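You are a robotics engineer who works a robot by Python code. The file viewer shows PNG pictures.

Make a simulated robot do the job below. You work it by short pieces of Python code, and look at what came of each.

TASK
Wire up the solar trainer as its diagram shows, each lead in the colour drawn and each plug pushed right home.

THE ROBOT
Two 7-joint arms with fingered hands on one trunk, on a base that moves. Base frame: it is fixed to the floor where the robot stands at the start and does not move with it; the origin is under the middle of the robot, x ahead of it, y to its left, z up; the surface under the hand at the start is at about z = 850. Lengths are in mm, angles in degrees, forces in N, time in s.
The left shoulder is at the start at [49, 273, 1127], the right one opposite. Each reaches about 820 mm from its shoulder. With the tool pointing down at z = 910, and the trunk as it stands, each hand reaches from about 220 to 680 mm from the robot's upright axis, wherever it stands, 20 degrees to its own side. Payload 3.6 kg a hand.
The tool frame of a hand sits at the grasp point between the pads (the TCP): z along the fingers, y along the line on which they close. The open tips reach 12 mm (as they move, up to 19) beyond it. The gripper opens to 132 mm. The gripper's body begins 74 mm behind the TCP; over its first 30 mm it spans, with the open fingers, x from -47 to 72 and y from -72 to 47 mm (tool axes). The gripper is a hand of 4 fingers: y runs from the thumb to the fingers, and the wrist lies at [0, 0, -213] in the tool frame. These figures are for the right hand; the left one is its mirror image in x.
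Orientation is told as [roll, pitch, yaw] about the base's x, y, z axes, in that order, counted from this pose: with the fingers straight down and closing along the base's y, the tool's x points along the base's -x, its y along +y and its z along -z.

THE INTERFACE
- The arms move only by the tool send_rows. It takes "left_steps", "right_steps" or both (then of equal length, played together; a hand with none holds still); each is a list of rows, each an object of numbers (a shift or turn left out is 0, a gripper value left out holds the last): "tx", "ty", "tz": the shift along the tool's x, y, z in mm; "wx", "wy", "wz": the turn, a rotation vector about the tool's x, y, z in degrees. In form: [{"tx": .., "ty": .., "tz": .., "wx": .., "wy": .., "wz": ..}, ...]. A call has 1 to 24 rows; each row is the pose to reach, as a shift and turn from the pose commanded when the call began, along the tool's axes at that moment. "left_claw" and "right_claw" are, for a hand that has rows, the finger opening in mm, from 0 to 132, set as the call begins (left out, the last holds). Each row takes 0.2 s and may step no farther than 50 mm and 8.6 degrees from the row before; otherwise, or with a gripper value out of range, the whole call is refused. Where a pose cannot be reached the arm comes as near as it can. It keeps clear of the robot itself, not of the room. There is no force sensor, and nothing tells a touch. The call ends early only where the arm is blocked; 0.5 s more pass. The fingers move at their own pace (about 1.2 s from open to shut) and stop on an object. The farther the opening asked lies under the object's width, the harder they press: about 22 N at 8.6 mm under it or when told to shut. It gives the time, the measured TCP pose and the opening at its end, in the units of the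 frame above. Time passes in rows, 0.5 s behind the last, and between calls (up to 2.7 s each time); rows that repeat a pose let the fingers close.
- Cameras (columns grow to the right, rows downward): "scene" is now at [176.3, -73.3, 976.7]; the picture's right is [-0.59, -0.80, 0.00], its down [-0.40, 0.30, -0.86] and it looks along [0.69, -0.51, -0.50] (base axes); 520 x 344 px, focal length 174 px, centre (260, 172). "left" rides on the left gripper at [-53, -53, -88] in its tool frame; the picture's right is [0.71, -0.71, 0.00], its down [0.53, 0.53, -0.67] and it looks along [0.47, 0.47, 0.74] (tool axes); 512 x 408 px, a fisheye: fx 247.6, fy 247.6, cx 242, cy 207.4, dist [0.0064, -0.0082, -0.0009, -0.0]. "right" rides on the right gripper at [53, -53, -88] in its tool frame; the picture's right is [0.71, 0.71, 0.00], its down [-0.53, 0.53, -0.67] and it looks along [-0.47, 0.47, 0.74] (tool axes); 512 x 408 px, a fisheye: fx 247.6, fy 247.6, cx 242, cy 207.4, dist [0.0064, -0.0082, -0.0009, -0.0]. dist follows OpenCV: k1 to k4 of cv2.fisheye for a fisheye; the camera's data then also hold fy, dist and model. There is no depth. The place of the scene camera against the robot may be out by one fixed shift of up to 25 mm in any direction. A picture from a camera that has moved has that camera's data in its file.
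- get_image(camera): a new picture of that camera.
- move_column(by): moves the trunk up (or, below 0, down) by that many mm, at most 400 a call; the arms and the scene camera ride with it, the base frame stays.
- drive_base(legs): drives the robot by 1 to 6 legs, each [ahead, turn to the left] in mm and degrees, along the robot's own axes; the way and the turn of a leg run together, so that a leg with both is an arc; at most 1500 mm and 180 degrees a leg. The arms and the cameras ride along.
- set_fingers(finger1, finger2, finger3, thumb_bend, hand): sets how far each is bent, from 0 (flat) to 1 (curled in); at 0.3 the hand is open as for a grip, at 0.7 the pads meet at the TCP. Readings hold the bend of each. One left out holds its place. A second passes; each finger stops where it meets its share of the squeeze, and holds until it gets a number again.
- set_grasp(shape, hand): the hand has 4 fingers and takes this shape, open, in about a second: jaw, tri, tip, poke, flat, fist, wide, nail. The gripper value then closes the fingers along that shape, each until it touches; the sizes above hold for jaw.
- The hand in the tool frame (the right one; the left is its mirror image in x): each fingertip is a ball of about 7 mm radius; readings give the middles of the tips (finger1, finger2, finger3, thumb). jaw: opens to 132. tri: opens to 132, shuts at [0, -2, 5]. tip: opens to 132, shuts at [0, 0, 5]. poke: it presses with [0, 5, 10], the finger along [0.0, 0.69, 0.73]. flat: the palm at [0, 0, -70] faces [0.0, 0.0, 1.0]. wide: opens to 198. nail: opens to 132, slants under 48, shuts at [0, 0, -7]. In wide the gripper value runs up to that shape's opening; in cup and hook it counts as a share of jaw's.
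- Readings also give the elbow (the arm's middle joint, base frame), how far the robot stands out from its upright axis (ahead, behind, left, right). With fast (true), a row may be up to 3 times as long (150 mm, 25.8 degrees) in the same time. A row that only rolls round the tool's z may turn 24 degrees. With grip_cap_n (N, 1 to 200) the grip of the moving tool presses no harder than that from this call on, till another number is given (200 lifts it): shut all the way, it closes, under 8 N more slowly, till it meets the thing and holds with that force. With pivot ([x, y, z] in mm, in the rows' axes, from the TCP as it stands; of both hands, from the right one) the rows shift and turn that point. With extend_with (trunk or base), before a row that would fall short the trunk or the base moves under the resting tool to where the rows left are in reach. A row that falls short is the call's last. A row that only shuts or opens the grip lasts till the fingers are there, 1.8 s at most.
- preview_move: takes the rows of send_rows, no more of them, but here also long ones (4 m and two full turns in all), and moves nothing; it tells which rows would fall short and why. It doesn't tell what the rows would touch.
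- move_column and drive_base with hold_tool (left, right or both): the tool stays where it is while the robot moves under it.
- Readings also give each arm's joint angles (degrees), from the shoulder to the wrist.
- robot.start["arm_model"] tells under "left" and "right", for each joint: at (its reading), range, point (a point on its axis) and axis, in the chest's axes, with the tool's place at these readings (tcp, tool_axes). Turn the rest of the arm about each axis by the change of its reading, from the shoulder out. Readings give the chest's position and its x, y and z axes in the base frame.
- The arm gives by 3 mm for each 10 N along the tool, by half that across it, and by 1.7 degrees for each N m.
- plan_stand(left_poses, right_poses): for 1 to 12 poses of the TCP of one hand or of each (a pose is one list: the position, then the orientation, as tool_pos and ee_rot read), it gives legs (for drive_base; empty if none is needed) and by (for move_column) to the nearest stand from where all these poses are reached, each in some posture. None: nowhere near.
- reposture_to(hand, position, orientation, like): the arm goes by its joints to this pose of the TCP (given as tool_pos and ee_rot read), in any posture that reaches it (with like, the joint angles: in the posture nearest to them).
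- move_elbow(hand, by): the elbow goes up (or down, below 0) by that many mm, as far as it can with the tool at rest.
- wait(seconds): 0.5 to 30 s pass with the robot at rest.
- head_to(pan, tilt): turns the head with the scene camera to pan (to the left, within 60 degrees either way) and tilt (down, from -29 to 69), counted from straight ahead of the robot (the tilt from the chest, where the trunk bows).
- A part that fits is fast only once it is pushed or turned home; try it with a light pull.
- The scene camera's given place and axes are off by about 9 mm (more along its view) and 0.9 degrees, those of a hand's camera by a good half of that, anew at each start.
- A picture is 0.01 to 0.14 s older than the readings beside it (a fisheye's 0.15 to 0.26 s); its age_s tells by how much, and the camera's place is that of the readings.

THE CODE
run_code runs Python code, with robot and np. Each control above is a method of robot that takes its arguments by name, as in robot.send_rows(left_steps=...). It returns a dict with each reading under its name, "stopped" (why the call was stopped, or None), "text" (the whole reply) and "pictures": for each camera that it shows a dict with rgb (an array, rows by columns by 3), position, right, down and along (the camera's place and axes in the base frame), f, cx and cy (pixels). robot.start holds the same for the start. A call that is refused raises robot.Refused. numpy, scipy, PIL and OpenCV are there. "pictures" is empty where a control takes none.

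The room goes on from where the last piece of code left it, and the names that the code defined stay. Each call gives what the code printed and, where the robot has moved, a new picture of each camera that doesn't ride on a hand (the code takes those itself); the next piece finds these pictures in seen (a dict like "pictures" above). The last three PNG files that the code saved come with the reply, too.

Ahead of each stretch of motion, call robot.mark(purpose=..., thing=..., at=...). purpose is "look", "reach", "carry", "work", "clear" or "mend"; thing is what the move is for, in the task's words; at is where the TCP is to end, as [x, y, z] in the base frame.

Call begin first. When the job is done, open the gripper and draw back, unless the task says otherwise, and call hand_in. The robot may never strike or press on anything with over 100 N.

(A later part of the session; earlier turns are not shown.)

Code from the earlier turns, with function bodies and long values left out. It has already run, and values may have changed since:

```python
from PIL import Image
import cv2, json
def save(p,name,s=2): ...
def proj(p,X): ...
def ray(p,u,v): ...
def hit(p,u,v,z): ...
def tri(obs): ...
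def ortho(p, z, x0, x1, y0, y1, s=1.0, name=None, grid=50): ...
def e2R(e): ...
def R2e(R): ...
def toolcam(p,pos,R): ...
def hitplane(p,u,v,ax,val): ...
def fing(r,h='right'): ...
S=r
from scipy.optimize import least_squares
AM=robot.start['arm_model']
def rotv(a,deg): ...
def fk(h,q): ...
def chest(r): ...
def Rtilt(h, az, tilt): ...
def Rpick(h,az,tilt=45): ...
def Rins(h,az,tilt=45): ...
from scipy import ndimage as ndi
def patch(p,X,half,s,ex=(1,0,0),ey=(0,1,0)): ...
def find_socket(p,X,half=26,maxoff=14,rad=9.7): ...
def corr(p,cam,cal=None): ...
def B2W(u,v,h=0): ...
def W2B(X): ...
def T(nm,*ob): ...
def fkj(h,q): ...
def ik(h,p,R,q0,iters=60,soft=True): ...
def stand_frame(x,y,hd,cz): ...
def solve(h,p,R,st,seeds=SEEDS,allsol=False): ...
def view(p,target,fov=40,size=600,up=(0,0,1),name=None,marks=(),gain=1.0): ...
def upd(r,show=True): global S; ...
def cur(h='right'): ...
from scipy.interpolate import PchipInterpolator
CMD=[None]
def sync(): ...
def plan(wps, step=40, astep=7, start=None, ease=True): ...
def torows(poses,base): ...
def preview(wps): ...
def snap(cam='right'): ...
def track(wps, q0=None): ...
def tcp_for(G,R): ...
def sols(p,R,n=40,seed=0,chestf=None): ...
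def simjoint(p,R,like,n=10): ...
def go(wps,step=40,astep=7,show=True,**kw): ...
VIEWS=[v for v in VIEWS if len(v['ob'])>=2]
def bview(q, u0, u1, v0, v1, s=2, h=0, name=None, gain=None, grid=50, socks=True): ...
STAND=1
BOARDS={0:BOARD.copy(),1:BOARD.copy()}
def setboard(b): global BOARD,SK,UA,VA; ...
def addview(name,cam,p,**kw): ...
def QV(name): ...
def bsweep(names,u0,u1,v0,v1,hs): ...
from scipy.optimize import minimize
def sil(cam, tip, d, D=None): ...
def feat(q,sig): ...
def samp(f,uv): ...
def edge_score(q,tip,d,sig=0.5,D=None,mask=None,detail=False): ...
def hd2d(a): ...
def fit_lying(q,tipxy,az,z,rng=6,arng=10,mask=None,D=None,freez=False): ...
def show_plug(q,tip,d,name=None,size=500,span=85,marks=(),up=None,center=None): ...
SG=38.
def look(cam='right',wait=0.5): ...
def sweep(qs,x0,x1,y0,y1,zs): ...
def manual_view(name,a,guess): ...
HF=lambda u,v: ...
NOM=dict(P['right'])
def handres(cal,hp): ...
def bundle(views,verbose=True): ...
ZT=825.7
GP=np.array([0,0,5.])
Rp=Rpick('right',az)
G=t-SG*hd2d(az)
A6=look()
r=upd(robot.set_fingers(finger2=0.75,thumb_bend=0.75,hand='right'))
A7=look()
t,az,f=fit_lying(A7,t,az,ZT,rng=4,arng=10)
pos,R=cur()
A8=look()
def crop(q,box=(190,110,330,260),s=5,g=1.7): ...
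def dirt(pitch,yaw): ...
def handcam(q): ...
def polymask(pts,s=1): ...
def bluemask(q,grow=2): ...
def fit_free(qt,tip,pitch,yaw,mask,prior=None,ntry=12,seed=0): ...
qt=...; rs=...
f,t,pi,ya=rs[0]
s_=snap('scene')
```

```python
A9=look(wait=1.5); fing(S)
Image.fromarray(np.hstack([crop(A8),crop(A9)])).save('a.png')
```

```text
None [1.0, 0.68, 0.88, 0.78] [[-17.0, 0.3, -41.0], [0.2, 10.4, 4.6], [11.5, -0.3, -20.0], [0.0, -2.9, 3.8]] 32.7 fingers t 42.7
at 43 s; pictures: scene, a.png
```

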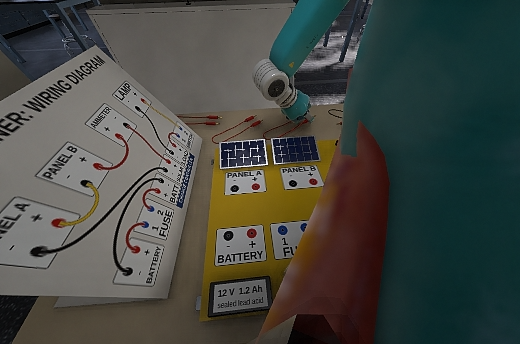

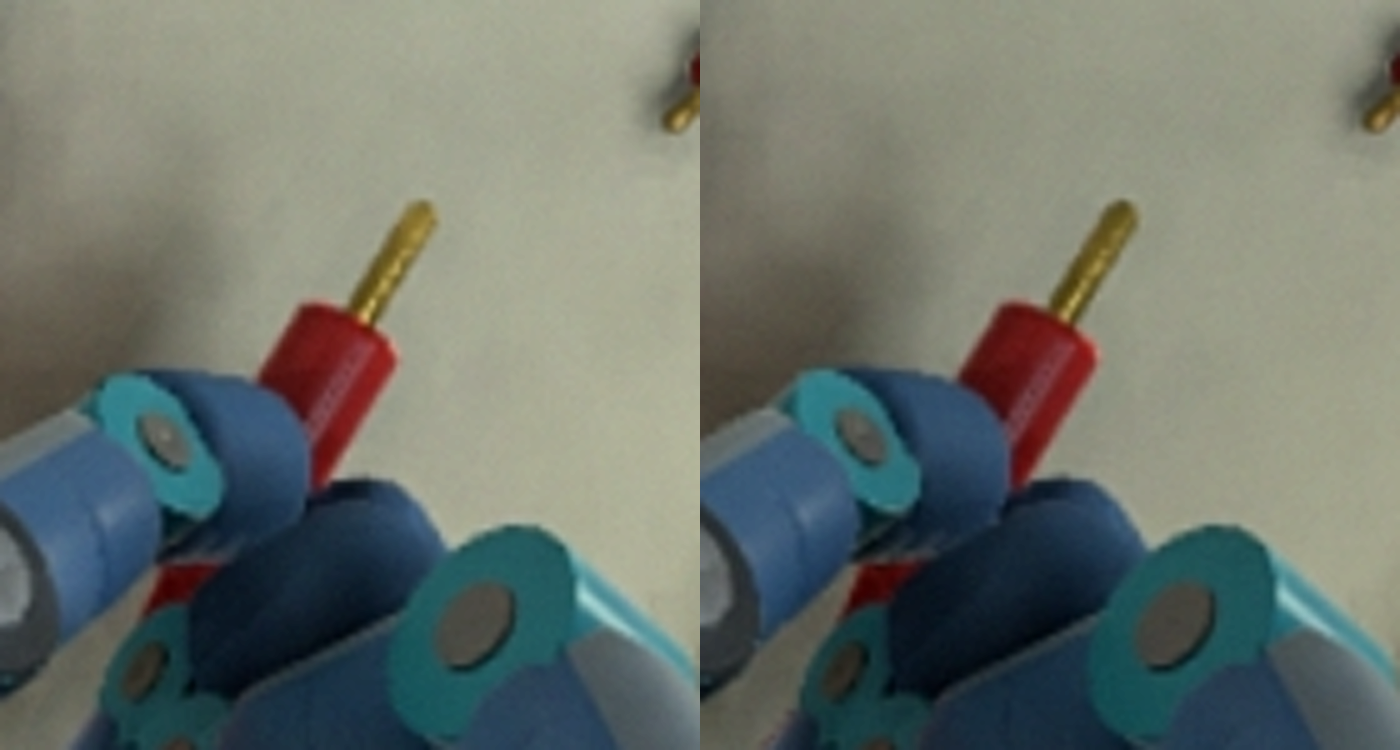

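```python
robot.mark(purpose="mend",thing="red lead plug",at=[580,-316,830])
p0=CMD[0][0].copy(); p0[2]=837
go([(p0,CMD[0][1])],step=15); fing(S)
r=upd(robot.set_fingers(finger2=0.62,thumb_bend=0.60,hand='right'),False); fing(r)
A10=look(); fing(S); t,az,f=fit_lying(A10,t_guess:=np.array([588,-355]),-76,ZT,rng=8,arng=10); print(t.round(1),az,f)
Rp=Rpick('right',az); G=t-SG*hd2d(az)
for z in(829,827,825,823.5):
    G[2]=z; go([(tcp_for(G,Rp),Rp)],step=10,show=False); upd(robot.wait(seconds=0.5),False)
    e=cur()[0]-CMD[0][0]; print(z,'meas-cmd',e.round(1),S['right_ee_rot'],S['right_fingertips'][1],S['right_fingertips'][3])
    if e[2]>1.8: break
A10=snap(); save(A10,'a.png')
```

```text
t 43.6 stop None pos [579.7, -315.5, 837.4] [0.1, 45.1, 101.6] q [37.2, 63.4, -93.7, 82.6, -127.0, 77.9, 77.6] elb [493.6, -315.4, 1235.2] chest [21.2, -19.0, 1348.5] [20.0, -23.1, 39.9]
  meas-cmd [0.3 0.2 0.4] [-0.1  0.  -0.2]
None [1.0, 0.68, 0.88, 0.78] [[-17.0, 0.3, -41.0], [0.2, 10.4, 4.6], [11.5, -0.3, -20.0], [0.0, -2.9, 3.8]] 32.8 fingers t 43.6
None [1.0, 0.62, 0.88, 0.37] [[-17.0, 0.3, -41.0], [-0.3, 20.1, 5.0], [11.5, -0.3, -20.0], [-0.2, -26.9, 5.6]] 42.4 fingers t 44.8
None [1.0, 0.62, 0.88, 0.6] [[-17.0, 0.3, -41.0], [-0.3, 20.1, 5.0], [11.5, -0.3, -20.0], [0.1, -22.3, 4.1]] 37.8 fingers t 45.3
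[ 584.  -358.1  825.7] -79.16100969976449 55.0326754450798
829 meas-cmd [0.4 0.  0.9] [0.0, 44.9, 101.1] [-0.3, 20.1, 5.0] [0.1, -22.3, 4.1]
827 meas-cmd [ 0.2 -0.9  1.4] [0.2, 45.1, 101.3] [-0.5, 20.4, 6.5] [-0.5, -20.7, 4.2]
825 meas-cmd [-0.8 -0.9  3.8] [0.4, 45.2, 101.4] [0.0, 18.4, 5.8] [0.0, -19.5, 1.4]
at 49 s; pictures: scene, a.png
```

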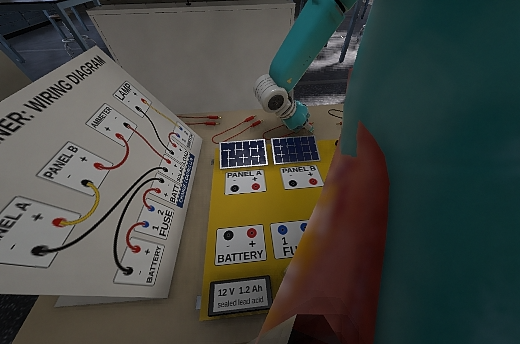

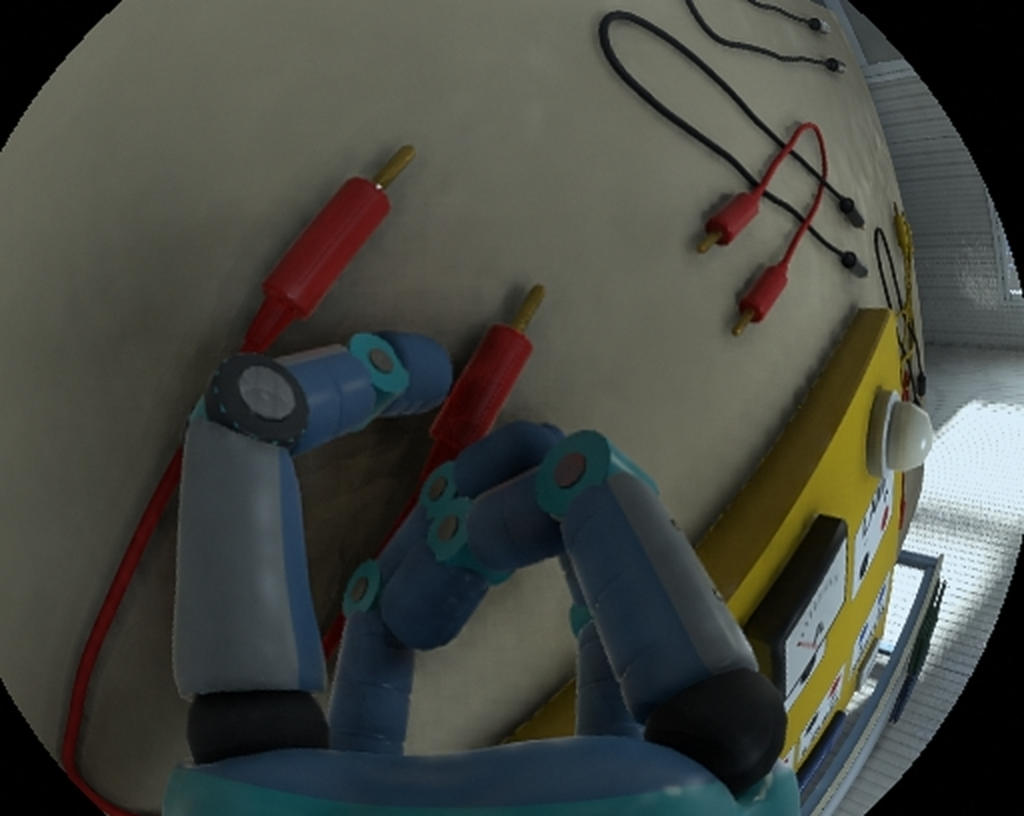

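```python
ZG=828.7
t,az,f=fit_lying(A10,t,az,ZT,rng=4,arng=10); print(t.round(1),az,f)
pos,R=cur(); G=t-SG*hd2d(az); Gnow=pos+R@GP; print('shift',(G-Gnow).round(1))
Rp=Rpick('right',az); G[2]=ZG
go([(tcp_for(G,Rp),Rp)],step=10); fing(S)
r=upd(robot.set_fingers(finger2=0.76,thumb_bend=0.70,hand='right')); fing(r)
A11=look(); fing(S); print('meas-cmd',(cur()[0]-CMD[0][0]).round(1))
t,az,f=fit_lying(A11,t,az,ZT,rng=4,arng=10,mask=bluemask(A11)); pos,R=cur(); print(t.round(1),az,'tip in tool',(R.T@(t-pos)).round(1),'dir',(R.T@hd2d(az)).round(2))
show_plug(A11,t,hd2d(az),'a.png',600,100,marks=[pos+R@np.array(S['right_fingertips'][i]) for i in(1,3)]);
```

```text
[ 585.5 -356.1  825.7] -78.75406216038837 57.808178544044495
shift [ 2.1  2.9 -3.1]
t 49.6 stop None pos [577.7, -314.0, 831.3] [0.1, 45.0, 101.2] q [36.8, 62.6, -93.5, 81.5, -126.8, 77.6, 77.8] elb [493.1, -315.5, 1228.6] chest [19.8, -18.6, 1347.8] [20.0, -23.1, 39.9]
  meas-cmd [ 0.3  1.3 -0.9] [-0.   0.1 -0.1]
None [1.0, 0.59, 0.88, 0.61] [[-17.0, 0.3, -41.0], [0.6, 24.1, 6.2], [11.5, -0.3, -20.0], [0.0, -20.3, 3.5]] 36.1 fingers t 49.6
t 50.9 stop None pos [577.8, -314.1, 831.4] [0.1, 44.9, 101.1] q [36.8, 62.6, -93.5, 81.5, -126.8, 77.6, 77.8] elb [493.1, -315.5, 1228.6] chest [19.8, -18.6, 1347.8] [20.0, -23.1, 39.9]
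None [1.0, 0.67, 0.88, 0.73] [[-17.0, 0.3, -41.0], [0.3, 13.2, 5.1], [11.5, -0.3, -20.0], [0.0, -6.5, 5.0]] 33.9 fingers t 50.9
None [1.0, 0.67, 0.88, 0.72] [[-17.0, 0.3, -41.0], [0.3, 13.2, 5.1], [11.5, -0.3, -20.0], [0.0, -6.5, 5.0]] 34.2 fingers t 51.4
meas-cmd [ 0.4  1.2 -0.8]
[ 582.8 -356.8  825.7] -78.60927304113173 tip in tool [26.4  3.2 34.3] dir [ 0.71 -0.01  0.71]
at 51 s; pictures: scene, a.png
```

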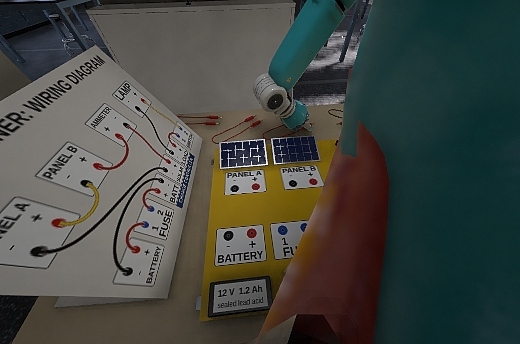

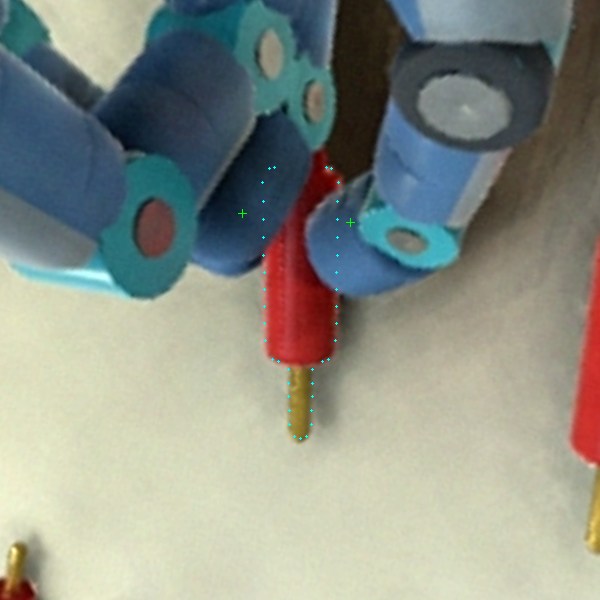

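```python
robot.mark(purpose="carry",thing="red lead plug",at=[578,-314,862])
go([(CMD[0][0]+[0,0,30],CMD[0][1])],step=10); fing(S)
A12=look(); fing(S)
Image.fromarray(np.hstack([crop(A11),crop(A12)])).save('a.png')
```

```text
t 52.7 stop None pos [576.3, -315.1, 861.8] [0.1, 44.8, 101.1] q [38.4, 67.3, -93.0, 88.6, -126.3, 80.4, 78.6] elb [496.9, -329.1, 1254.4] chest [19.9, -18.7, 1347.8] [20.0, -23.1, 39.9]
  meas-cmd [-1.1  0.2 -0.4] [ 0.2  0.1 -0.2]
None [1.0, 0.67, 0.88, 0.7] [[-17.0, 0.3, -41.0], [0.3, 13.2, 5.1], [11.5, -0.3, -20.0], [0.0, -6.5, 5.0]] 34.2 fingers t 52.7
None [1.0, 0.67, 0.88, 0.72] [[-17.0, 0.3, -41.0], [0.1, 12.5, 5.0], [11.5, -0.3, -20.0], [-0.5, -8.2, 5.3]] 34.2 fingers t 53.2
at 53 s; pictures: scene, a.png
```

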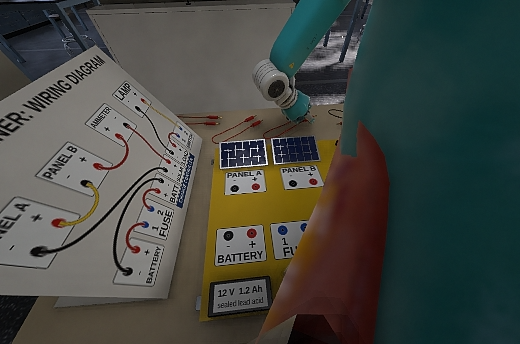

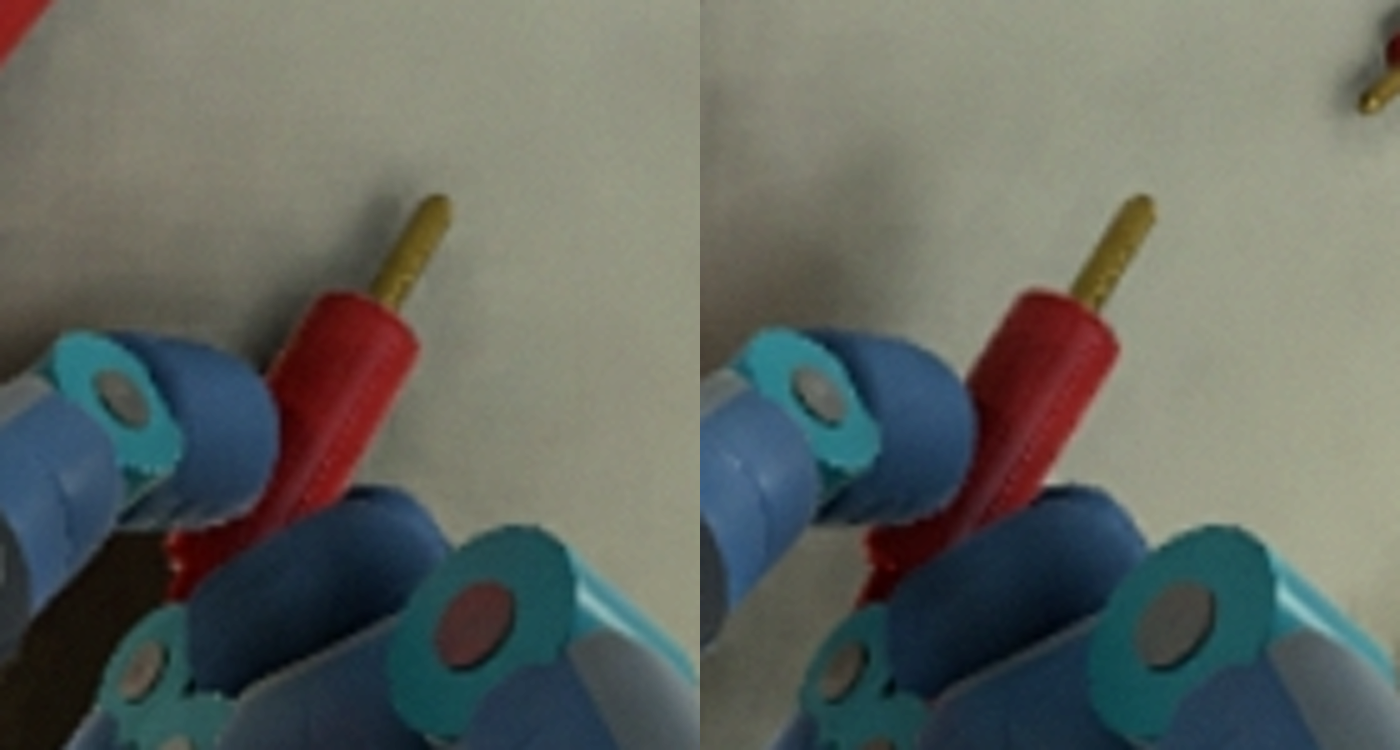

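```python
def GW(u,v,h,hd,phi):
    R=Rtilt('right',hd,45-phi); return (tcp_for(B2W(u,v,h),R),R)
def dense(keys,n=3):
    # interpolate (u,v,h,heading,pitch) keys smoothly
    K=np.array(keys,float); L=np.r_[0,np.cumsum(np.maximum(np.linalg.norm(np.diff(K[:,:3],axis=0),axis=1)/40,np.linalg.norm(np.diff(K[:,3:],axis=0),axis=1)/7)+1e-6)]
    f=PchipInterpolator(L,K); return [GW(*f(s)) for s in np.linspace(0,L[-1],max(3,int(L[-1])+2))[1:]]
def key_now(ref=-90):
    p,R=CMD[0]; b=W2B(p+R@GP); y=R[:,1]; hd=np.degrees(np.arctan2(y[0],-y[1])); hd=(hd-ref+180)%360-180+ref
    d=hd2d(hd); tilt=np.degrees(np.arctan2(R[:,2]@d,-R[2,2])); return [*b,hd,45-tilt]
print(np.round(key_now(),1))
keys=[key_now(),(250,345,170,-100,0),(262,290,370,-140,0),(275,160,345,-155,0),(160,80,265,-150,5),(80,25,140,-147,30),(46,0,60,-145,90)]
wp=dense(keys); preview(wp); o=track(wp)
for x in o[::3]: print(x[0].round(),round(x[1],1),x[2].round())
```

```text
[255.  360.3  10.6 -78.8   0. ]
32 rows; right hand would fall short: row 17, 18, 19, 20, 21, 22, 23, 24 (row 17: joint 3, 7 at its end (1 is at the shoulder); short by 47.0 mm and 12.0 degrees; another posture of the arm reaches the last pose; with extend_with the robot looks for a place from which the rows are in reach)
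right fingertips at the last pose, as now bent (base frame): [[265.0, -38.0, 953.0], [275.0, -16.0, 908.0], [260.0, -41.0, 917.0], [287.0, -33.0, 908.0]]
max err 204.4 end q [  80.  -13. -145.  127.   37.  -99.   99.] elbow [ 329.   66. 1248.]
[  40.   70.  -93.   91. -124.   82.   79.] 0.0 [ 502. -331. 1264.]
[  54.   83.  -95.  104. -105.   92.   84.] 0.0 [ 506. -352. 1350.]
[  76.   95. -104.  108.  -85.  102.   90.] 0.0 [ 485. -375. 1424.]
[ 111.  104. -127.  107.  -69.  113.  100.] 0.1 [ 449. -405. 1464.]
[  93.  117. -109.  125.  -58.  108.  124.] 0.0 [ 402. -452. 1451.]
[  85.  107. -106.  140.  -58.   88.  142.] 0.1 [ 444. -418. 1449.]
[  82.   80. -107.  138.  -66.   69.  158.] 0.1 [ 523. -302. 1414.]
[ 107.   38. -145.  132.  -73.   21.  170.] 19.2 [ 496.  -72. 1463.]
[ 107.   21. -145.  123.  -67.   15.  170.] 84.1 [ 451.    3. 1442.]
[ 106.   14. -145.  116.  -66.   13.  170.] 148.5 [ 428.   29. 1425.]
[ 127.   -6. -145.  122.  -40.    1.  170.] 204.4 [ 298.   83. 1478.]
at 53 s; pictures: scene
```

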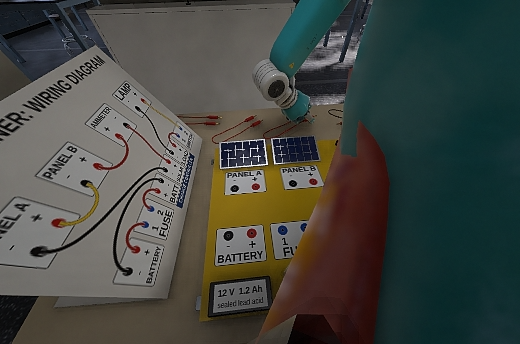

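```python
def test(keys,q0=None,chestf=None,pv=True,verbose=True):
    wp=dense(keys); c,C=chestf or chest(S); q=np.array(q0 if q0 is not None else S['right_joint angles']); qs=[]; es=[]; el=[]
    for p,R in wp:
        q,e,pts=ik('right',C.T@(p-c),C.T@R,q,20); qs.append(q); es.append(e); el.append(c+C@pts[3])
    qs=np.array(qs); lo,hi=np.array(AM['right']['range']).T
    if verbose: print('err',round(max(es),1),'margin',np.minimum(qs-lo,hi-qs).min(0).round(),'maxstep',np.abs(np.diff(qs,axis=0)).max().round(),'end',qs[-1].round(),'elb',el[-1].round())
    if pv:
        idx=np.unique(np.linspace(0,len(wp)-1,min(24,len(wp))).round().astype(int))
        print('   ',robot.preview_move(right_steps=torows([wp[i] for i in idx],CMD[0]))['text'].split('\n')[0][:230])
    return qs,max(es)
k0=key_now()
for hend in(-105,-120,-135):
    test([k0,(245,345,170,-95,0),(235,290,370,-115,0),(215,200,370,-120,0),(125,100,275,-115,0),(65,35,140,-110,15),(46,0,60,hend,90)])
print('heading 0 stand')
cf=stand_frame(-4,0,0,1348)
qs,_=test([k0,(245,345,170,-95,0),(235,290,370,-115,0),(215,200,370,-120,0)],pv=False)
```

```text
err 48.8 margin [14. 12. 24.  5.  2.  2. 10.] maxstep 98.0 end [ -52.   -3.  -12.  131. -148.   52.   32.] elb [   7. -328. 1132.]
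    right hand would fall short: row 22, 23, 24 (row 22: joint 5, 7 at its end (1 is at the shoulder); short by 3.0 mm and 4.0 degrees; another posture of the arm reaches the last pose; with extend_with the robot looks for a place fro
err 98.7 margin [ 7. 14. 23.  5.  2.  2.  7.] maxstep 111.0 end [ -59.   -9.  -18.  130. -160.   40.   42.] elb [ -27. -304. 1157.]
    right hand would fall short: row 22, 23, 24 (row 22: joint 5, 7 at its end (1 is at the shoulder); short by 4.0 mm and 4.0 degrees; another posture of the arm reaches the last pose; with extend_with the robot looks for a place fro
err 111.3 margin [58. 47. 22.  5.  2.  2.  2.] maxstep 22.0 end [  24.   49.  -77.  138. -162.   85.  170.] elb [ 449. -299. 1150.]
    right hand would fall short: row 22, 23, 24 (row 22: joint 5, 7 at its end (1 is at the shoulder); short by 5.0 mm and 6.0 degrees; another posture of the arm reaches the last pose; with extend_with the robot looks for a place fro
heading 0 stand
err 0.0 margin [59. 47. 22. 13. 42.  2. 55.] maxstep 22.0 end [ 106.   98. -115.  131.  -62.  109.  117.] elb [ 470. -375. 1473.]
at 53 s; pictures: scene
```

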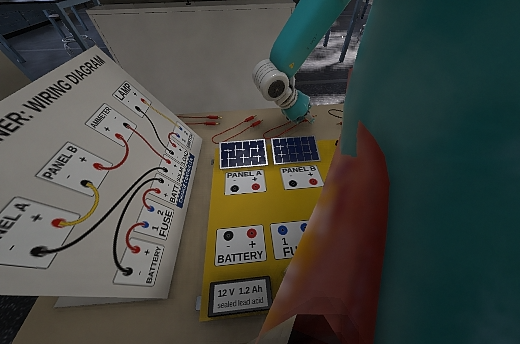

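```python
def simj(q0,q1,n=9):
    c,C=chest(S)
    for t in np.linspace(0,1,n):
        tp,Rr,pts=fk('right',np.array(q0)+(np.array(q1)-q0)*t); R=C@Rr
        print(round(t,2),'G',W2B(c+C@tp).round(),'pin dir',(R@dirt(45,0)).round(2),'elb',(c+C@pts[3]).round(),'wr',(c+C@pts[5]).round())
qs,_=test([k0,(245,345,170,-95,0),(235,290,370,-115,0),(215,200,370,-120,0),(125,100,275,-115,0)],pv=False)
print(qs[::3].round())
pI,RI=GW(46,0,75,-135,90)
sl=sols(pI,RI,60)
for o in sl: print(*o)
```

```text
err 0.1 margin [59. 47. 23.  8. 42.  2. 36.] maxstep 22.0 end [  95.   63. -113.  130.  -60.   85.  136.] elb [ 532. -200. 1441.]
[[  41.   72.  -92.   94. -122.   84.   80.]
 [  55.   85.  -93.  107. -105.   94.   84.]
 [  78.   98.  -98.  115.  -87.  109.   88.]
 [ 111.  100. -123.  120.  -72.  113.   99.]
 [ 106.   92. -114.  135.  -58.  103.  125.]
 [  95.   63. -113.  130.  -60.   85.  136.]]
[  1.  43. -86. 134. -41. -85.  -6.] [ 348. -364. 1103.]
[-26.  35. -59. 133. -43. -65. -29.] [ 212. -420. 1104.]
[  8.  43. -92. 134. -39. -89.  -1.] [ 371. -344. 1105.]
[  8.  43. -93. 134. -39. -90.  -1.] [ 373. -342. 1105.]
[-29.  33. -57. 133. 137.  63. 148.] [ 197. -422. 1105.]
[-31.  32. -55. 133. -43. -61. -34.] [ 184. -423. 1107.]
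[-30.  32. -55. 133. 137.  61. 147.] [ 186. -423. 1107.]
[-30.  32. -55. 133. -43. -61. -33.] [ 186. -423. 1107.]
[  23.   41. -107.  134.  -34.  -99.   11.] [ 417. -286. 1115.]
[  23.   41. -107.  134.  146.   99. -168.] [ 417. -286. 1116.]
[-41.  23. -45. 133. -40. -51. -47.] [ 114. -415. 1118.]
[-42.  22. -45. 133. 141.  50. 131.] [ 106. -413. 1120.]
[-42.  22. -45. 133. 141.  50. 131.] [ 106. -413. 1120.]
[  30.   38. -114.  134.  149.  103. -161.] [ 435. -250. 1123.]
[  30.   38. -114.  134.  149.  103. -162.] [ 435. -251. 1123.]
[-44.  20. -43. 133. 142.  48. 128.] [  93. -409. 1123.]
[-45.  19. -42. 133. -38. -47. -53.] [  86. -407. 1124.]
[-44.  19. -42. 133. 142.  47. 127.] [  88. -408. 1124.]
[-45.  18. -42. 133. -37. -47. -54.] [  82. -406. 1125.]
[-46.  16. -40. 133. 144.  45. 123.] [  72. -401. 1128.]
[-52.   9. -36. 132. -30. -40. -69.] [  31. -379. 1140.]
[-52.   8. -35. 132. -30. -39. -71.] [  26. -376. 1142.]
[-55.   4. -33. 132. -26. -37. -78.] [   8. -362. 1148.]
[-56.   2. -32. 132. -23. -36. -82.] [-1.000e+00 -3.540e+02  1.152e+03]
[-57.   1. -31. 132. -22. -35. -84.] [  -6. -349. 1155.]
[-58.  -1. -30. 132. -19. -34. -89.] [ -15. -339. 1159.]
[-58.  -1. -30. 132. -19. -34. -89.] [ -16. -339. 1159.]
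[-59.  -2. -30. 132. -18. -34. -90.] [ -17. -337. 1160.]
[-61.  -5. -29. 132. -13. -33. -98.] [ -30. -321. 1166.]
at 53 s; pictures: none, as the robot has not moved
```

```python
simj(qs[-1],[8,43,-92,134,-39,-89,-1])
print(); simj(qs[12],[8,43,-92,134,-39,-89,-1])
```

```text
0.0 G [122. 101. 279.] pin dir [-0.42 -0.91  0.  ] elb [ 532. -200. 1441.] wr [ 424.   12. 1277.]
0.12 G [101.  13. 230.] pin dir [-0.47 -0.87 -0.13] elb [ 540. -199. 1391.] wr [ 407.   -0. 1229.]
0.25 G [ 68. -64. 209.] pin dir [-0.61 -0.74 -0.28] elb [ 541. -204. 1340.] wr [ 383.  -16. 1186.]
0.38 G [  23. -116.  204.] pin dir [-0.78 -0.48 -0.41] elb [ 533. -216. 1288.] wr [ 354.  -35. 1150.]
0.5 G [ -23. -134.  200.] pin dir [-0.86 -0.12 -0.5 ] elb [ 516. -233. 1239.] wr [ 321.  -55. 1120.]
0.62 G [ -57. -120.  186.] pin dir [-0.77  0.22 -0.6 ] elb [ 491. -256. 1194.] wr [ 286.  -76. 1099.]
0.75 G [-63. -82. 156.] pin dir [-0.52  0.41 -0.75] elb [ 458. -282. 1155.] wr [ 248.  -96. 1085.]
0.88 G [-29. -38. 116.] pin dir [-0.23  0.34 -0.91] elb [ 418. -311. 1125.] wr [ 210. -115. 1078.]
1.0 G [44. -4. 80.] pin dir [-0.01  0.01 -1.  ] elb [ 371. -342. 1104.] wr [ 173. -132. 1078.]

0.0 G [194. 166. 364.] pin dir [-0.5  -0.87  0.  ] elb [ 486. -346. 1477.] wr [ 480.  -80. 1362.]
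0.12 G [147. 101. 297.] pin dir [-0.49 -0.85 -0.17] elb [ 508. -320. 1450.] wr [ 470.  -72. 1306.]
0.25 G [ 97.  33. 250.] pin dir [-0.57 -0.74 -0.37] elb [ 524. -300. 1409.] wr [ 450.  -70. 1250.]
0.38 G [ 45. -24. 222.] pin dir [-0.68 -0.49 -0.54] elb [ 531. -288. 1359.] wr [ 420.  -75. 1197.]
0.5 G [ -5. -59. 203.] pin dir [-0.75 -0.16 -0.64] elb [ 527. -284. 1302.] wr [ 380.  -85. 1151.]
0.62 G [-42. -65. 183.] pin dir [-0.68  0.16 -0.72] elb [ 508. -289. 1243.] wr [ 333.  -97. 1115.]
0.75 G [-53. -48. 154.] pin dir [-0.46  0.36 -0.81] elb [ 476. -301. 1187.] wr [ 281. -111. 1090.]
0.88 G [-25. -22. 116.] pin dir [-0.19  0.32 -0.93] elb [ 430. -320. 1140.] wr [ 226. -123. 1078.]
1.0 G [44. -4. 80.] pin dir [-0.01  0.01 -1.  ] elb [ 371. -342. 1104.] wr [ 173. -132. 1078.]
at 53 s; pictures: none, as the robot has not moved
```

```python
keys=[k0,(248,350,170,-95,5),(242,320,370,-112,15),(238,250,392,-120,15),(225,160,375,-122,12)]
qs,e=test(keys)
if e<1:
    robot.mark(purpose="carry",thing="red lead to BATTERY +",at=list(B2W(46,0,55).round()))
    go(dense(keys),step=30); fing(S)
    A13=look(); save(A13,'a.png')
```

```text
err 0.2 margin [90. 32. 56.  2. 42.  5. 46.] maxstep 51.0 end [ 24. 106. -17. 142. -56. 108. 126.] elb [ 437. -426. 1442.]
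    every row is in reach
t 57.3 stop None pos [393.4, -236.9, 1228.6] [0.1, 32.7, 58.0] q [63.1, 109.2, -58.8, 144.1, -57.3, 105.6, 124.1] elb [432.3, -425.0, 1459.4] chest [19.9, -18.8, 1347.8] [20.0, -23.1, 39.9]
  meas-cmd [0.2 0.2 1.3] [ 0.3 -0.1 -0.1]
None [1.0, 0.67, 0.88, 0.7] [[-17.0, 0.3, -41.0], [0.1, 12.5, 5.0], [11.5, -0.3, -20.0], [0.5, -7.1, 4.8]] 34.1 fingers t 57.3
at 58 s; pictures: scene, a.png
```

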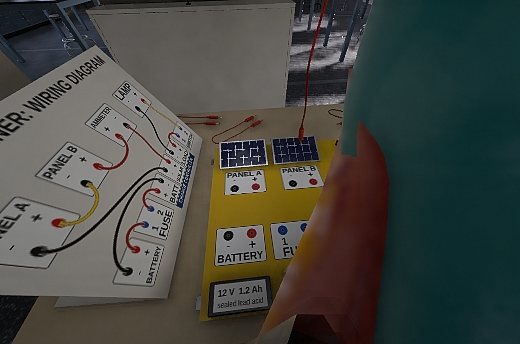

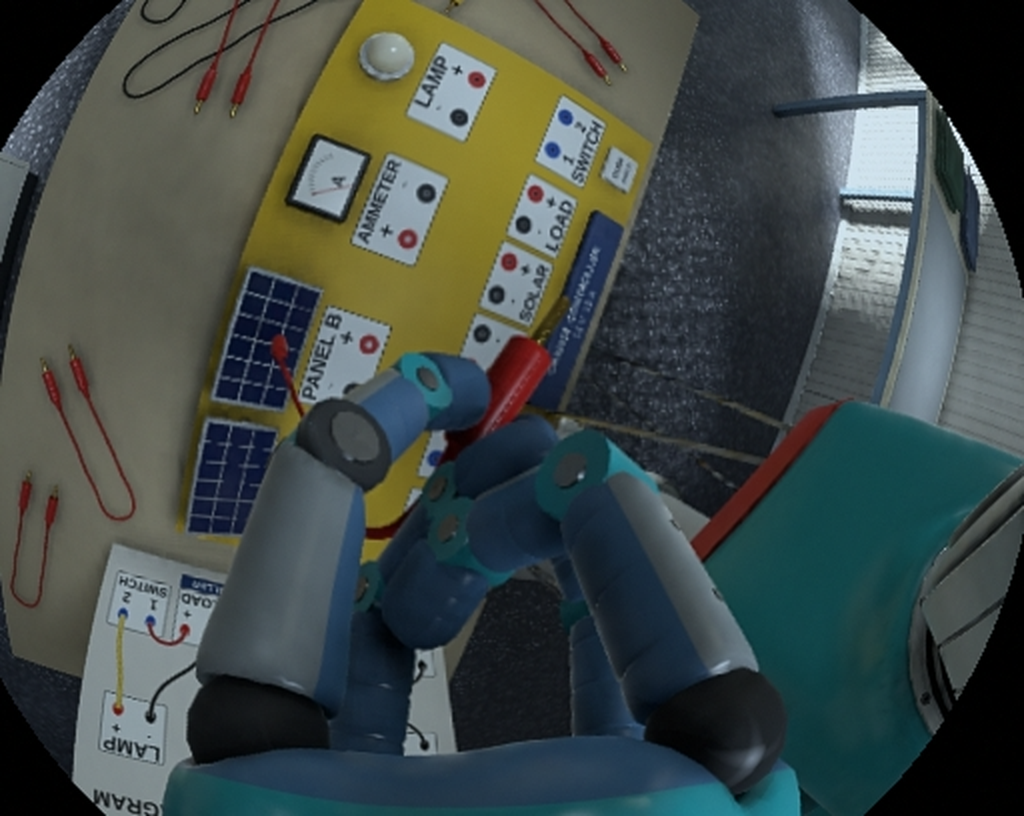

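```python
addview('A13','right',A13['raw'],maxoff=6)
pI,RI=GW(46,0,85,-135,90)
c,C=chest(S); qI,e,_=ik('right',C.T@(pI-c),C.T@RI,[8,43,-92,134,-39,-89,-1]); print(qI.round(),e)
simj(S['right_joint angles'],qI)
upd(robot.reposture_to(hand='right',position=list(pI.round(2)),orientation=list(R2e(RI).round(2)),like=list(qI.round(1)))); CMD[0]=(pI,RI); fing(S)
A14=look(); save(A14,'a.png')
```

```text
[  5.  44. -90. 136. -40. -89.  -4.] 0.036561874912799074
0.0 G [223. 161. 380.] pin dir [-0.52 -0.83 -0.21] elb [ 433. -424. 1459.] wr [ 455. -140. 1407.]
0.12 G [156.  95. 323.] pin dir [-0.53 -0.76 -0.38] elb [ 463. -404. 1427.] wr [ 459. -125. 1349.]
0.25 G [ 89.  32. 294.] pin dir [-0.64 -0.56 -0.53] elb [ 484. -387. 1386.] wr [ 449. -116. 1290.]
0.38 G [ 25. -10. 280.] pin dir [-0.76 -0.24 -0.61] elb [ 494. -373. 1338.] wr [ 427. -112. 1233.]
0.5 G [-28. -24. 264.] pin dir [-0.77  0.11 -0.63] elb [ 492. -364. 1287.] wr [ 392. -113. 1181.]
0.62 G [-59. -17. 232.] pin dir [-0.63  0.39 -0.67] elb [ 477. -357. 1235.] wr [ 347. -117. 1139.]
0.75 G [-58.  -1. 185.] pin dir [-0.39  0.49 -0.78] elb [ 450. -354. 1185.] wr [ 293. -123. 1108.]
0.88 G [-21.   7. 131.] pin dir [-0.15  0.35 -0.93] elb [ 411. -353. 1141.] wr [ 234. -130. 1090.]
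1.0 G [49. -2. 89.] pin dir [ 0.  0. -1.] elb [ 363. -352. 1105.] wr [ 173. -135. 1087.]
Traceback (most recent call last):
  File "code54", line 6, in <module>
    upd(robot.reposture_to(hand='right',position=list(pI.round(2)),orientation=list(R2e(RI).round(2)),like=list(qI.round(1)))); CMD[0]=(pI,RI); fing(S)
        ~~~~~~~~~~~~~~~~~~^^^^^^^^^^^^^^^^^^^^^^^^^^^^^^^^^^^^^^^^^^^^^^^^^^^^^^^^^^^^^^^^^^^^^^^^^^^^^^^^^^^^^^^^^^^^^^^^^^^
Refused: it found no way there; nothing moved
at 60 s; pictures: scene
```

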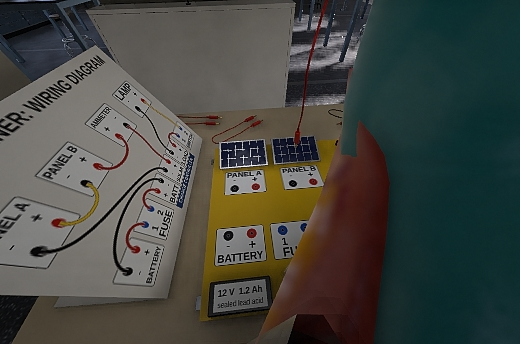

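```python
def jpath(q0,q1,n=24):
    c,C=chest(S); out=[]
    tp0,Rr0,_=fk('right',q0); dp=CMD[0][0]-(c+C@tp0)
    for t in np.linspace(0,1,n+1)[1:]:
        tp,Rr,pts=fk('right',np.array(q0)+(np.array(q1)-q0)*t); U,_,Vt=np.linalg.svd(C@Rr); out.append((c+C@tp+dp*(1-t),U@Vt))
    return out
q0=np.array(S['right_joint angles'])
jp=jpath(q0,qI)
print(robot.preview_move(right_steps=torows(jp,CMD[0]))['text'])
for hd in(-75,-105,-120,-135):
    p_,R_=GW(46,0,60,hd,90); p2,R2=GW(46,0,22,hd,90)
    print(hd,robot.plan_stand(right_poses=[list(p_)+list(R2e(R_)),list(p2)+list(R2e(R2))])['text'].replace('\n',' '))
```

```text
right hand would fall short: row 22, 23, 24 (row 22: the arm would meet the robot's body; short by 9.0 mm and 3.0 degrees; another posture of the arm reaches the last pose; with extend_with the robot looks for a place from which the rows are in reach)
right fingertips at the last pose, as now bent (base frame): [[267.0, -41.0, 978.0], [273.0, -18.0, 933.0], [263.0, -45.0, 942.0], [287.0, -31.0, 933.0]]
-75 legs: [] by: 0.0
-105 legs: [] by: 0.0
-120 legs: [] by: 0.0
-135 legs: [] by: 0.0
at 60 s; pictures: scene
```

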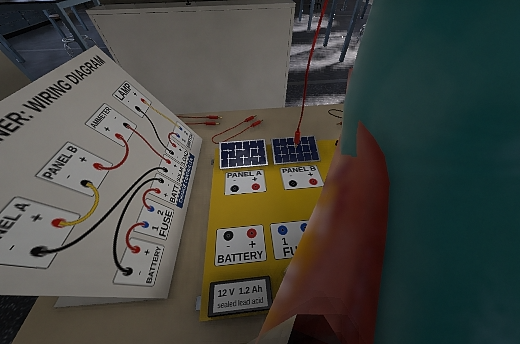

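```python
def newstand():
    global STAND
    BOARDS[STAND+1]=BOARD.copy(); STAND+=1
upd(robot.drive_base(legs=[[-110,0]])); newstand(); sync(); fing(S)
A14=look(); print(addview('A14','right',A14['raw'],maxoff=12)); bundle(VIEWS,1); sync(); print(np.round(key_now(),1))
c,C=chest(S)
for hd in(-120,-135):
    pI,RI=GW(46,0,60,hd,90)
    qI,e,_=ik('right',C.T@(pI-c),C.T@RI,[25,50,-92,120,-39,-80,-1]); print(qI.round(),e)
    q0=np.array(S['right_joint angles']); simj(q0,qI)
    print(robot.preview_move(right_steps=torows(jpath(q0,qI),CMD[0]))['text'].split('\n')[0])
save(A14,'a.png')
```

```text
t 62.2 stop None pos [311.7, -306.7, 1227.5] [0.0, 33.2, 57.8] q [63.0, 109.0, -58.8, 144.0, -57.2, 105.9, 124.3] elb [350.9, -496.0, 1460.6] chest [-62.9, -88.1, 1349.2] [-60.4, -92.5, 39.6]
None [1.0, 0.67, 0.88, 0.72] [[-17.0, 0.3, -41.0], [0.1, 12.5, 5.0], [11.5, -0.3, -20.0], [0.5, -7.1, 4.8]] 34.2 fingers t 62.2
['SOLAR+', 'LOAD-', 'LOAD+', 'SW1', 'SW2', 'B+', 'AM+', 'AM-', 'L-', 'L+']
boards {1: [293.85, 18.19, 847.49, -14.59], 2: [293.55, 18.61, 847.49, -14.62]}
right [ 0.11 -5.79  4.35  0.1   0.26  0.38] scene [ 3.52  7.44 -8.8  -0.96 -0.34  0.65] [ 66.9   6.5 -13.2   3.3] [ 54.1 -53.9 -80.9]
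[ 314.1   98.2  374.5 -122.3   11.9]
[ 29.  51. -92. 126. -21. -66.  -1.] 0.007987098690744843
0.0 G [313.  97. 382.] pin dir [-0.52 -0.83 -0.21] elb [ 349. -494. 1461.] wr [ 370. -210. 1408.]
0.12 G [246.  39. 339.] pin dir [-0.54 -0.76 -0.36] elb [ 377. -475. 1435.] wr [ 380. -195. 1364.]
0.25 G [177. -13. 317.] pin dir [-0.64 -0.59 -0.5 ] elb [ 398. -457. 1404.] wr [ 382. -181. 1317.]
0.38 G [108. -45. 304.] pin dir [-0.74 -0.31 -0.59] elb [ 413. -439. 1368.] wr [ 375. -170. 1267.]
0.5 G [ 47. -52. 285.] pin dir [-0.77 -0.01 -0.64] elb [ 421. -422. 1329.] wr [ 358. -162. 1217.]
0.62 G [  3. -41. 247.] pin dir [-0.67  0.25 -0.7 ] elb [ 421. -406. 1288.] wr [ 331. -157. 1170.]
0.75 G [-13. -22. 191.] pin dir [-0.46  0.36 -0.81] elb [ 413. -392. 1246.] wr [ 296. -156. 1127.]
0.88 G [  3.  -6. 125.] pin dir [-0.22  0.27 -0.94] elb [ 398. -379. 1205.] wr [ 254. -156. 1090.]
1.0 G [49. -1. 64.] pin dir [ 0. -0. -1.] elb [ 376. -368. 1167.] wr [ 205. -159. 1062.]
every row is in reach
[ 23.  44. -86. 125. -21. -81.   3.] 0.00417260936581259
0.0 G [313.  97. 382.] pin dir [-0.52 -0.83 -0.21] elb [ 349. -494. 1461.] wr [ 370. -210. 1408.]
0.12 G [238.  35. 337.] pin dir [-0.55 -0.74 -0.38] elb [ 380. -473. 1432.] wr [ 380. -192. 1362.]
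0.25 G [160. -20. 317.] pin dir [-0.67 -0.54 -0.52] elb [ 403. -452. 1395.] wr [ 380. -175. 1312.]
0.38 G [ 83. -51. 308.] pin dir [-0.78 -0.22 -0.59] elb [ 417. -432. 1354.] wr [ 370. -162. 1260.]
0.5 G [ 18. -53. 291.] pin dir [-0.78  0.12 -0.61] elb [ 422. -414. 1308.] wr [ 349. -152. 1209.]
0.62 G [-26. -35. 252.] pin dir [-0.65  0.39 -0.66] elb [ 417. -397. 1261.] wr [ 318. -144. 1161.]
0.75 G [-37. -12. 192.] pin dir [-0.41  0.48 -0.77] elb [ 402. -382. 1214.] wr [ 277. -139. 1119.]
0.88 G [-11.   1. 122.] pin dir [-0.18  0.34 -0.92] elb [ 378. -369. 1169.] wr [ 228. -136. 1086.]
1.0 G [49. -2. 64.] pin dir [ 0. -0. -1.] elb [ 345. -357. 1129.] wr [ 173. -135. 1062.]
every row is in reach
at 65 s; pictures: scene, a.png
```

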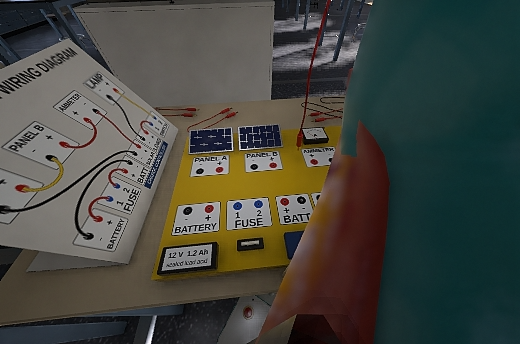

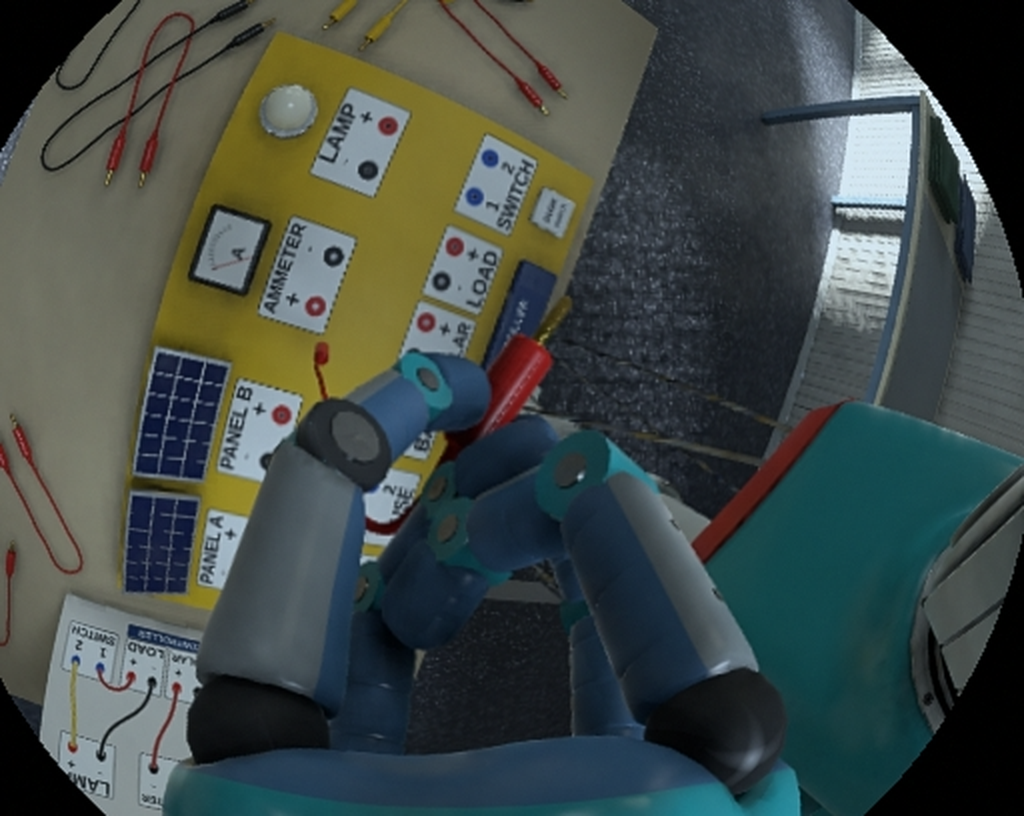

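```python
def jspline(qs,n=40):
    c,C=chest(S); qs=np.array(qs,float); L=np.r_[0,np.cumsum(np.linalg.norm(np.diff(qs,axis=0),axis=1))]; f=PchipInterpolator(L/L[-1],qs); out=[]
    tp0,Rr0,_=fk('right',qs[0]); dp=CMD[0][0]-(c+C@tp0)
    for t in np.linspace(0,1,n+1)[1:]:
        tp,Rr,pts=fk('right',f(t)); U,_,Vt=np.linalg.svd(C@Rr); out.append((c+C@tp+dp,U@Vt))
    return out
def ikw(pose,seed):
    c,C=chest(S); q,e,_=ik('right',C.T@(pose[0]-c),C.T@pose[1],seed); 
    if e>1: print('ik err',e)
    return q
def pv(wp):
    poses=plan(wp); idx=np.unique(np.linspace(0,len(poses)-1,min(24,len(poses))).round().astype(int))
    t=robot.preview_move(right_steps=torows([poses[i] for i in idx],CMD[0]))['text'].split('\n')[0]; print('  preview',len(poses),'rows:',t[:260]); return t.startswith('every')
q0=np.array(S['right_joint angles']); pI,RI=GW(46,0,58,-120,90)
qI=ikw((pI,RI),[29,51,-92,126,-21,-66,-1]); qm=ikw(GW(215,65,215,-122,15),[50,75,-85,135,-55,70,110]); print(qm.round())
wp=jspline([q0,qm,qI]); wp[-1]=(pI,RI)
for p_,R_ in wp[::4]+wp[-1:]: print(W2B(p_).round(),(R_@dirt(45,0)).round(2))
ok=pv(wp)
```

```text
[ 68.  75. -90. 133. -82.  86. 141.]
[296. 103. 358.] [-0.53 -0.82 -0.21]
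[246.  97. 267.] [-0.52 -0.82 -0.21]
[205.  62. 212.] [-0.52 -0.81 -0.27]
[160.  13. 192.] [-0.56 -0.75 -0.37]
[117. -43. 183.] [-0.61 -0.66 -0.45]
[ 76. -99. 187.] [-0.68 -0.52 -0.51]
[  35. -142.  204.] [-0.77 -0.31 -0.56]
[  -9. -152.  220.] [-0.81  0.02 -0.58]
[ -44. -118.  207.] [-0.66  0.37 -0.65]
[-30. -48. 138.] [-0.28  0.41 -0.87]
[49. -1. 62.] [-0.  0. -1.]
  preview 32 rows: right hand would fall short: row 23, 24 (row 23: the arm would meet the robot's body; short by 25.0 mm and 6.0 degrees; another posture of the arm reaches the last pose; with extend_with the robot looks for a place from which the rows are in reach)
at 66 s; pictures: scene
```

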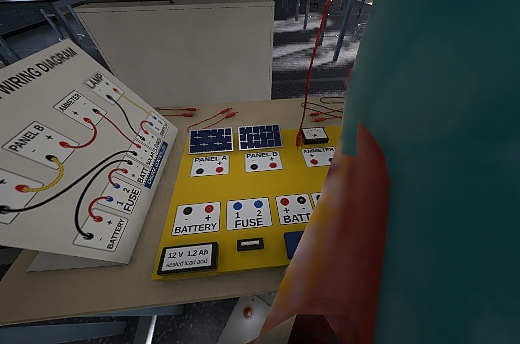

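```python
def optpath(q0,q1,Gs,wpos=1/25.,N=14):
    c,C=chest(S); Gs=np.array([B2W(*g) for g in Gs]); L=np.r_[0,np.cumsum(np.linalg.norm(np.diff(Gs,axis=0),axis=1))]
    Gd=PchipInterpolator(L/L[-1],Gs)(np.linspace(0,1,N+1))[1:-1]; lo,hi=np.array(AM['right']['range']).T
    def res(x):
        Qs=np.vstack([q0,x.reshape(-1,7),q1]); out=[(np.diff(Qs,axis=0)/20).ravel(),(np.diff(Qs,2,axis=0)/6).ravel()]
        for q,g in zip(Qs[1:-1],Gd):
            tp,Rr,pts=fk('right',q); out.append((c+C@tp-g)*wpos); out.append(np.maximum(0,np.abs(q-(lo+hi)/2)-(hi-lo)/2+6)/2)
        return np.concatenate(out)
    s=least_squares(res,np.linspace(q0,q1,N+1)[1:-1].ravel(),max_nfev=25); return np.vstack([q0,s.x.reshape(-1,7),q1])
Qs=optpath(q0,qI,[W2B(CMD[0][0]),(285,90,290),(200,60,215),(110,25,135),(49,0,62)])
print(Qs.round())
wp=jspline(Qs); wp[-1]=(pI,RI)
for p_,R_ in wp[::4]+wp[-1:]: print(W2B(p_).round(),(R_@dirt(45,0)).round(2))
ok=pv(wp)
```

```text
[[ 63. 109. -59. 144. -57. 106. 124.]
 [ 57. 110. -64. 138. -57.  96. 115.]
 [ 52. 112. -69. 135. -56.  86. 106.]
 [ 48. 112. -72. 133. -55.  75.  98.]
 [ 45. 112. -75. 132. -52.  64.  89.]
 [ 43. 110. -78. 132. -50.  53.  80.]
 [ 40. 108. -81. 133. -47.  41.  71.]
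 [ 37. 105. -83. 134. -44.  29.  62.]
 [ 35. 100. -85. 134. -41.  16.  53.]
 [ 33.  95. -87. 135. -37.   3.  44.]
 [ 31.  88. -89. 135. -34. -10.  35.]
 [ 30.  80. -90. 134. -31. -24.  26.]
 [ 29.  71. -91. 133. -28. -38.  17.]
 [ 29.  61. -92. 130. -24. -52.   8.]
 [ 29.  51. -92. 125. -21. -66.  -0.]]
[308.  99. 367.] [-0.57 -0.8  -0.21]
[296.  96. 319.] [-0.7  -0.67 -0.24]
[276.  89. 276.] [-0.76 -0.54 -0.35]
[243.  78. 243.] [-0.77 -0.39 -0.5 ]
[205.  64. 216.] [-0.74 -0.22 -0.64]
[171.  52. 188.] [-0.67 -0.05 -0.74]
[140.  40. 161.] [-0.57  0.08 -0.82]
[111.  28. 134.] [-0.44  0.15 -0.88]
[ 85.  18. 105.] [-0.29  0.16 -0.94]
[62.  9. 77.] [-0.12  0.09 -0.99]
[49. -1. 62.] [-0.  0. -1.]
  preview 20 rows: every row is in reach
at 66 s; pictures: scene
```

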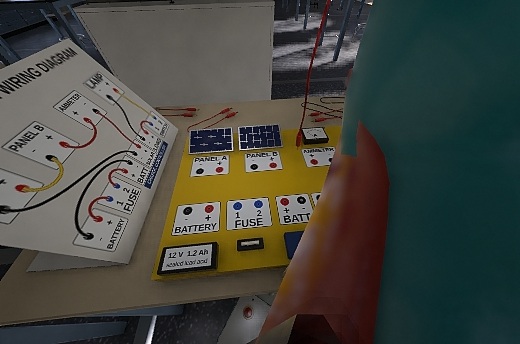

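```python
go(wp,step=28,astep=6); fing(S)
A15=look(); save(A15,'a.png'); Image.fromarray(np.hstack([crop(A12),crop(A15)])).save('b.png')
```

```text
t 70.4 stop None pos [279.9, -29.1, 910.4] [-0.2, -44.8, 60.3] q [42.5, 48.8, -107.6, 126.3, -20.4, -71.8, 12.5] elb [408.7, -318.9, 1195.0] chest [-63.8, -89.4, 1348.2] [-60.2, -92.3, 39.6]
  meas-cmd [-0.3 -0.1  1.4] [-0.2 -0.   0.2]
None [1.0, 0.72, 0.88, 0.7] [[-17.0, 0.3, -41.0], [0.7, 4.2, 0.9], [11.5, -0.3, -20.0], [-0.4, -4.3, 1.5]] 31.1 fingers t 70.4
at 71 s; pictures: scene, a.png, b.png
```

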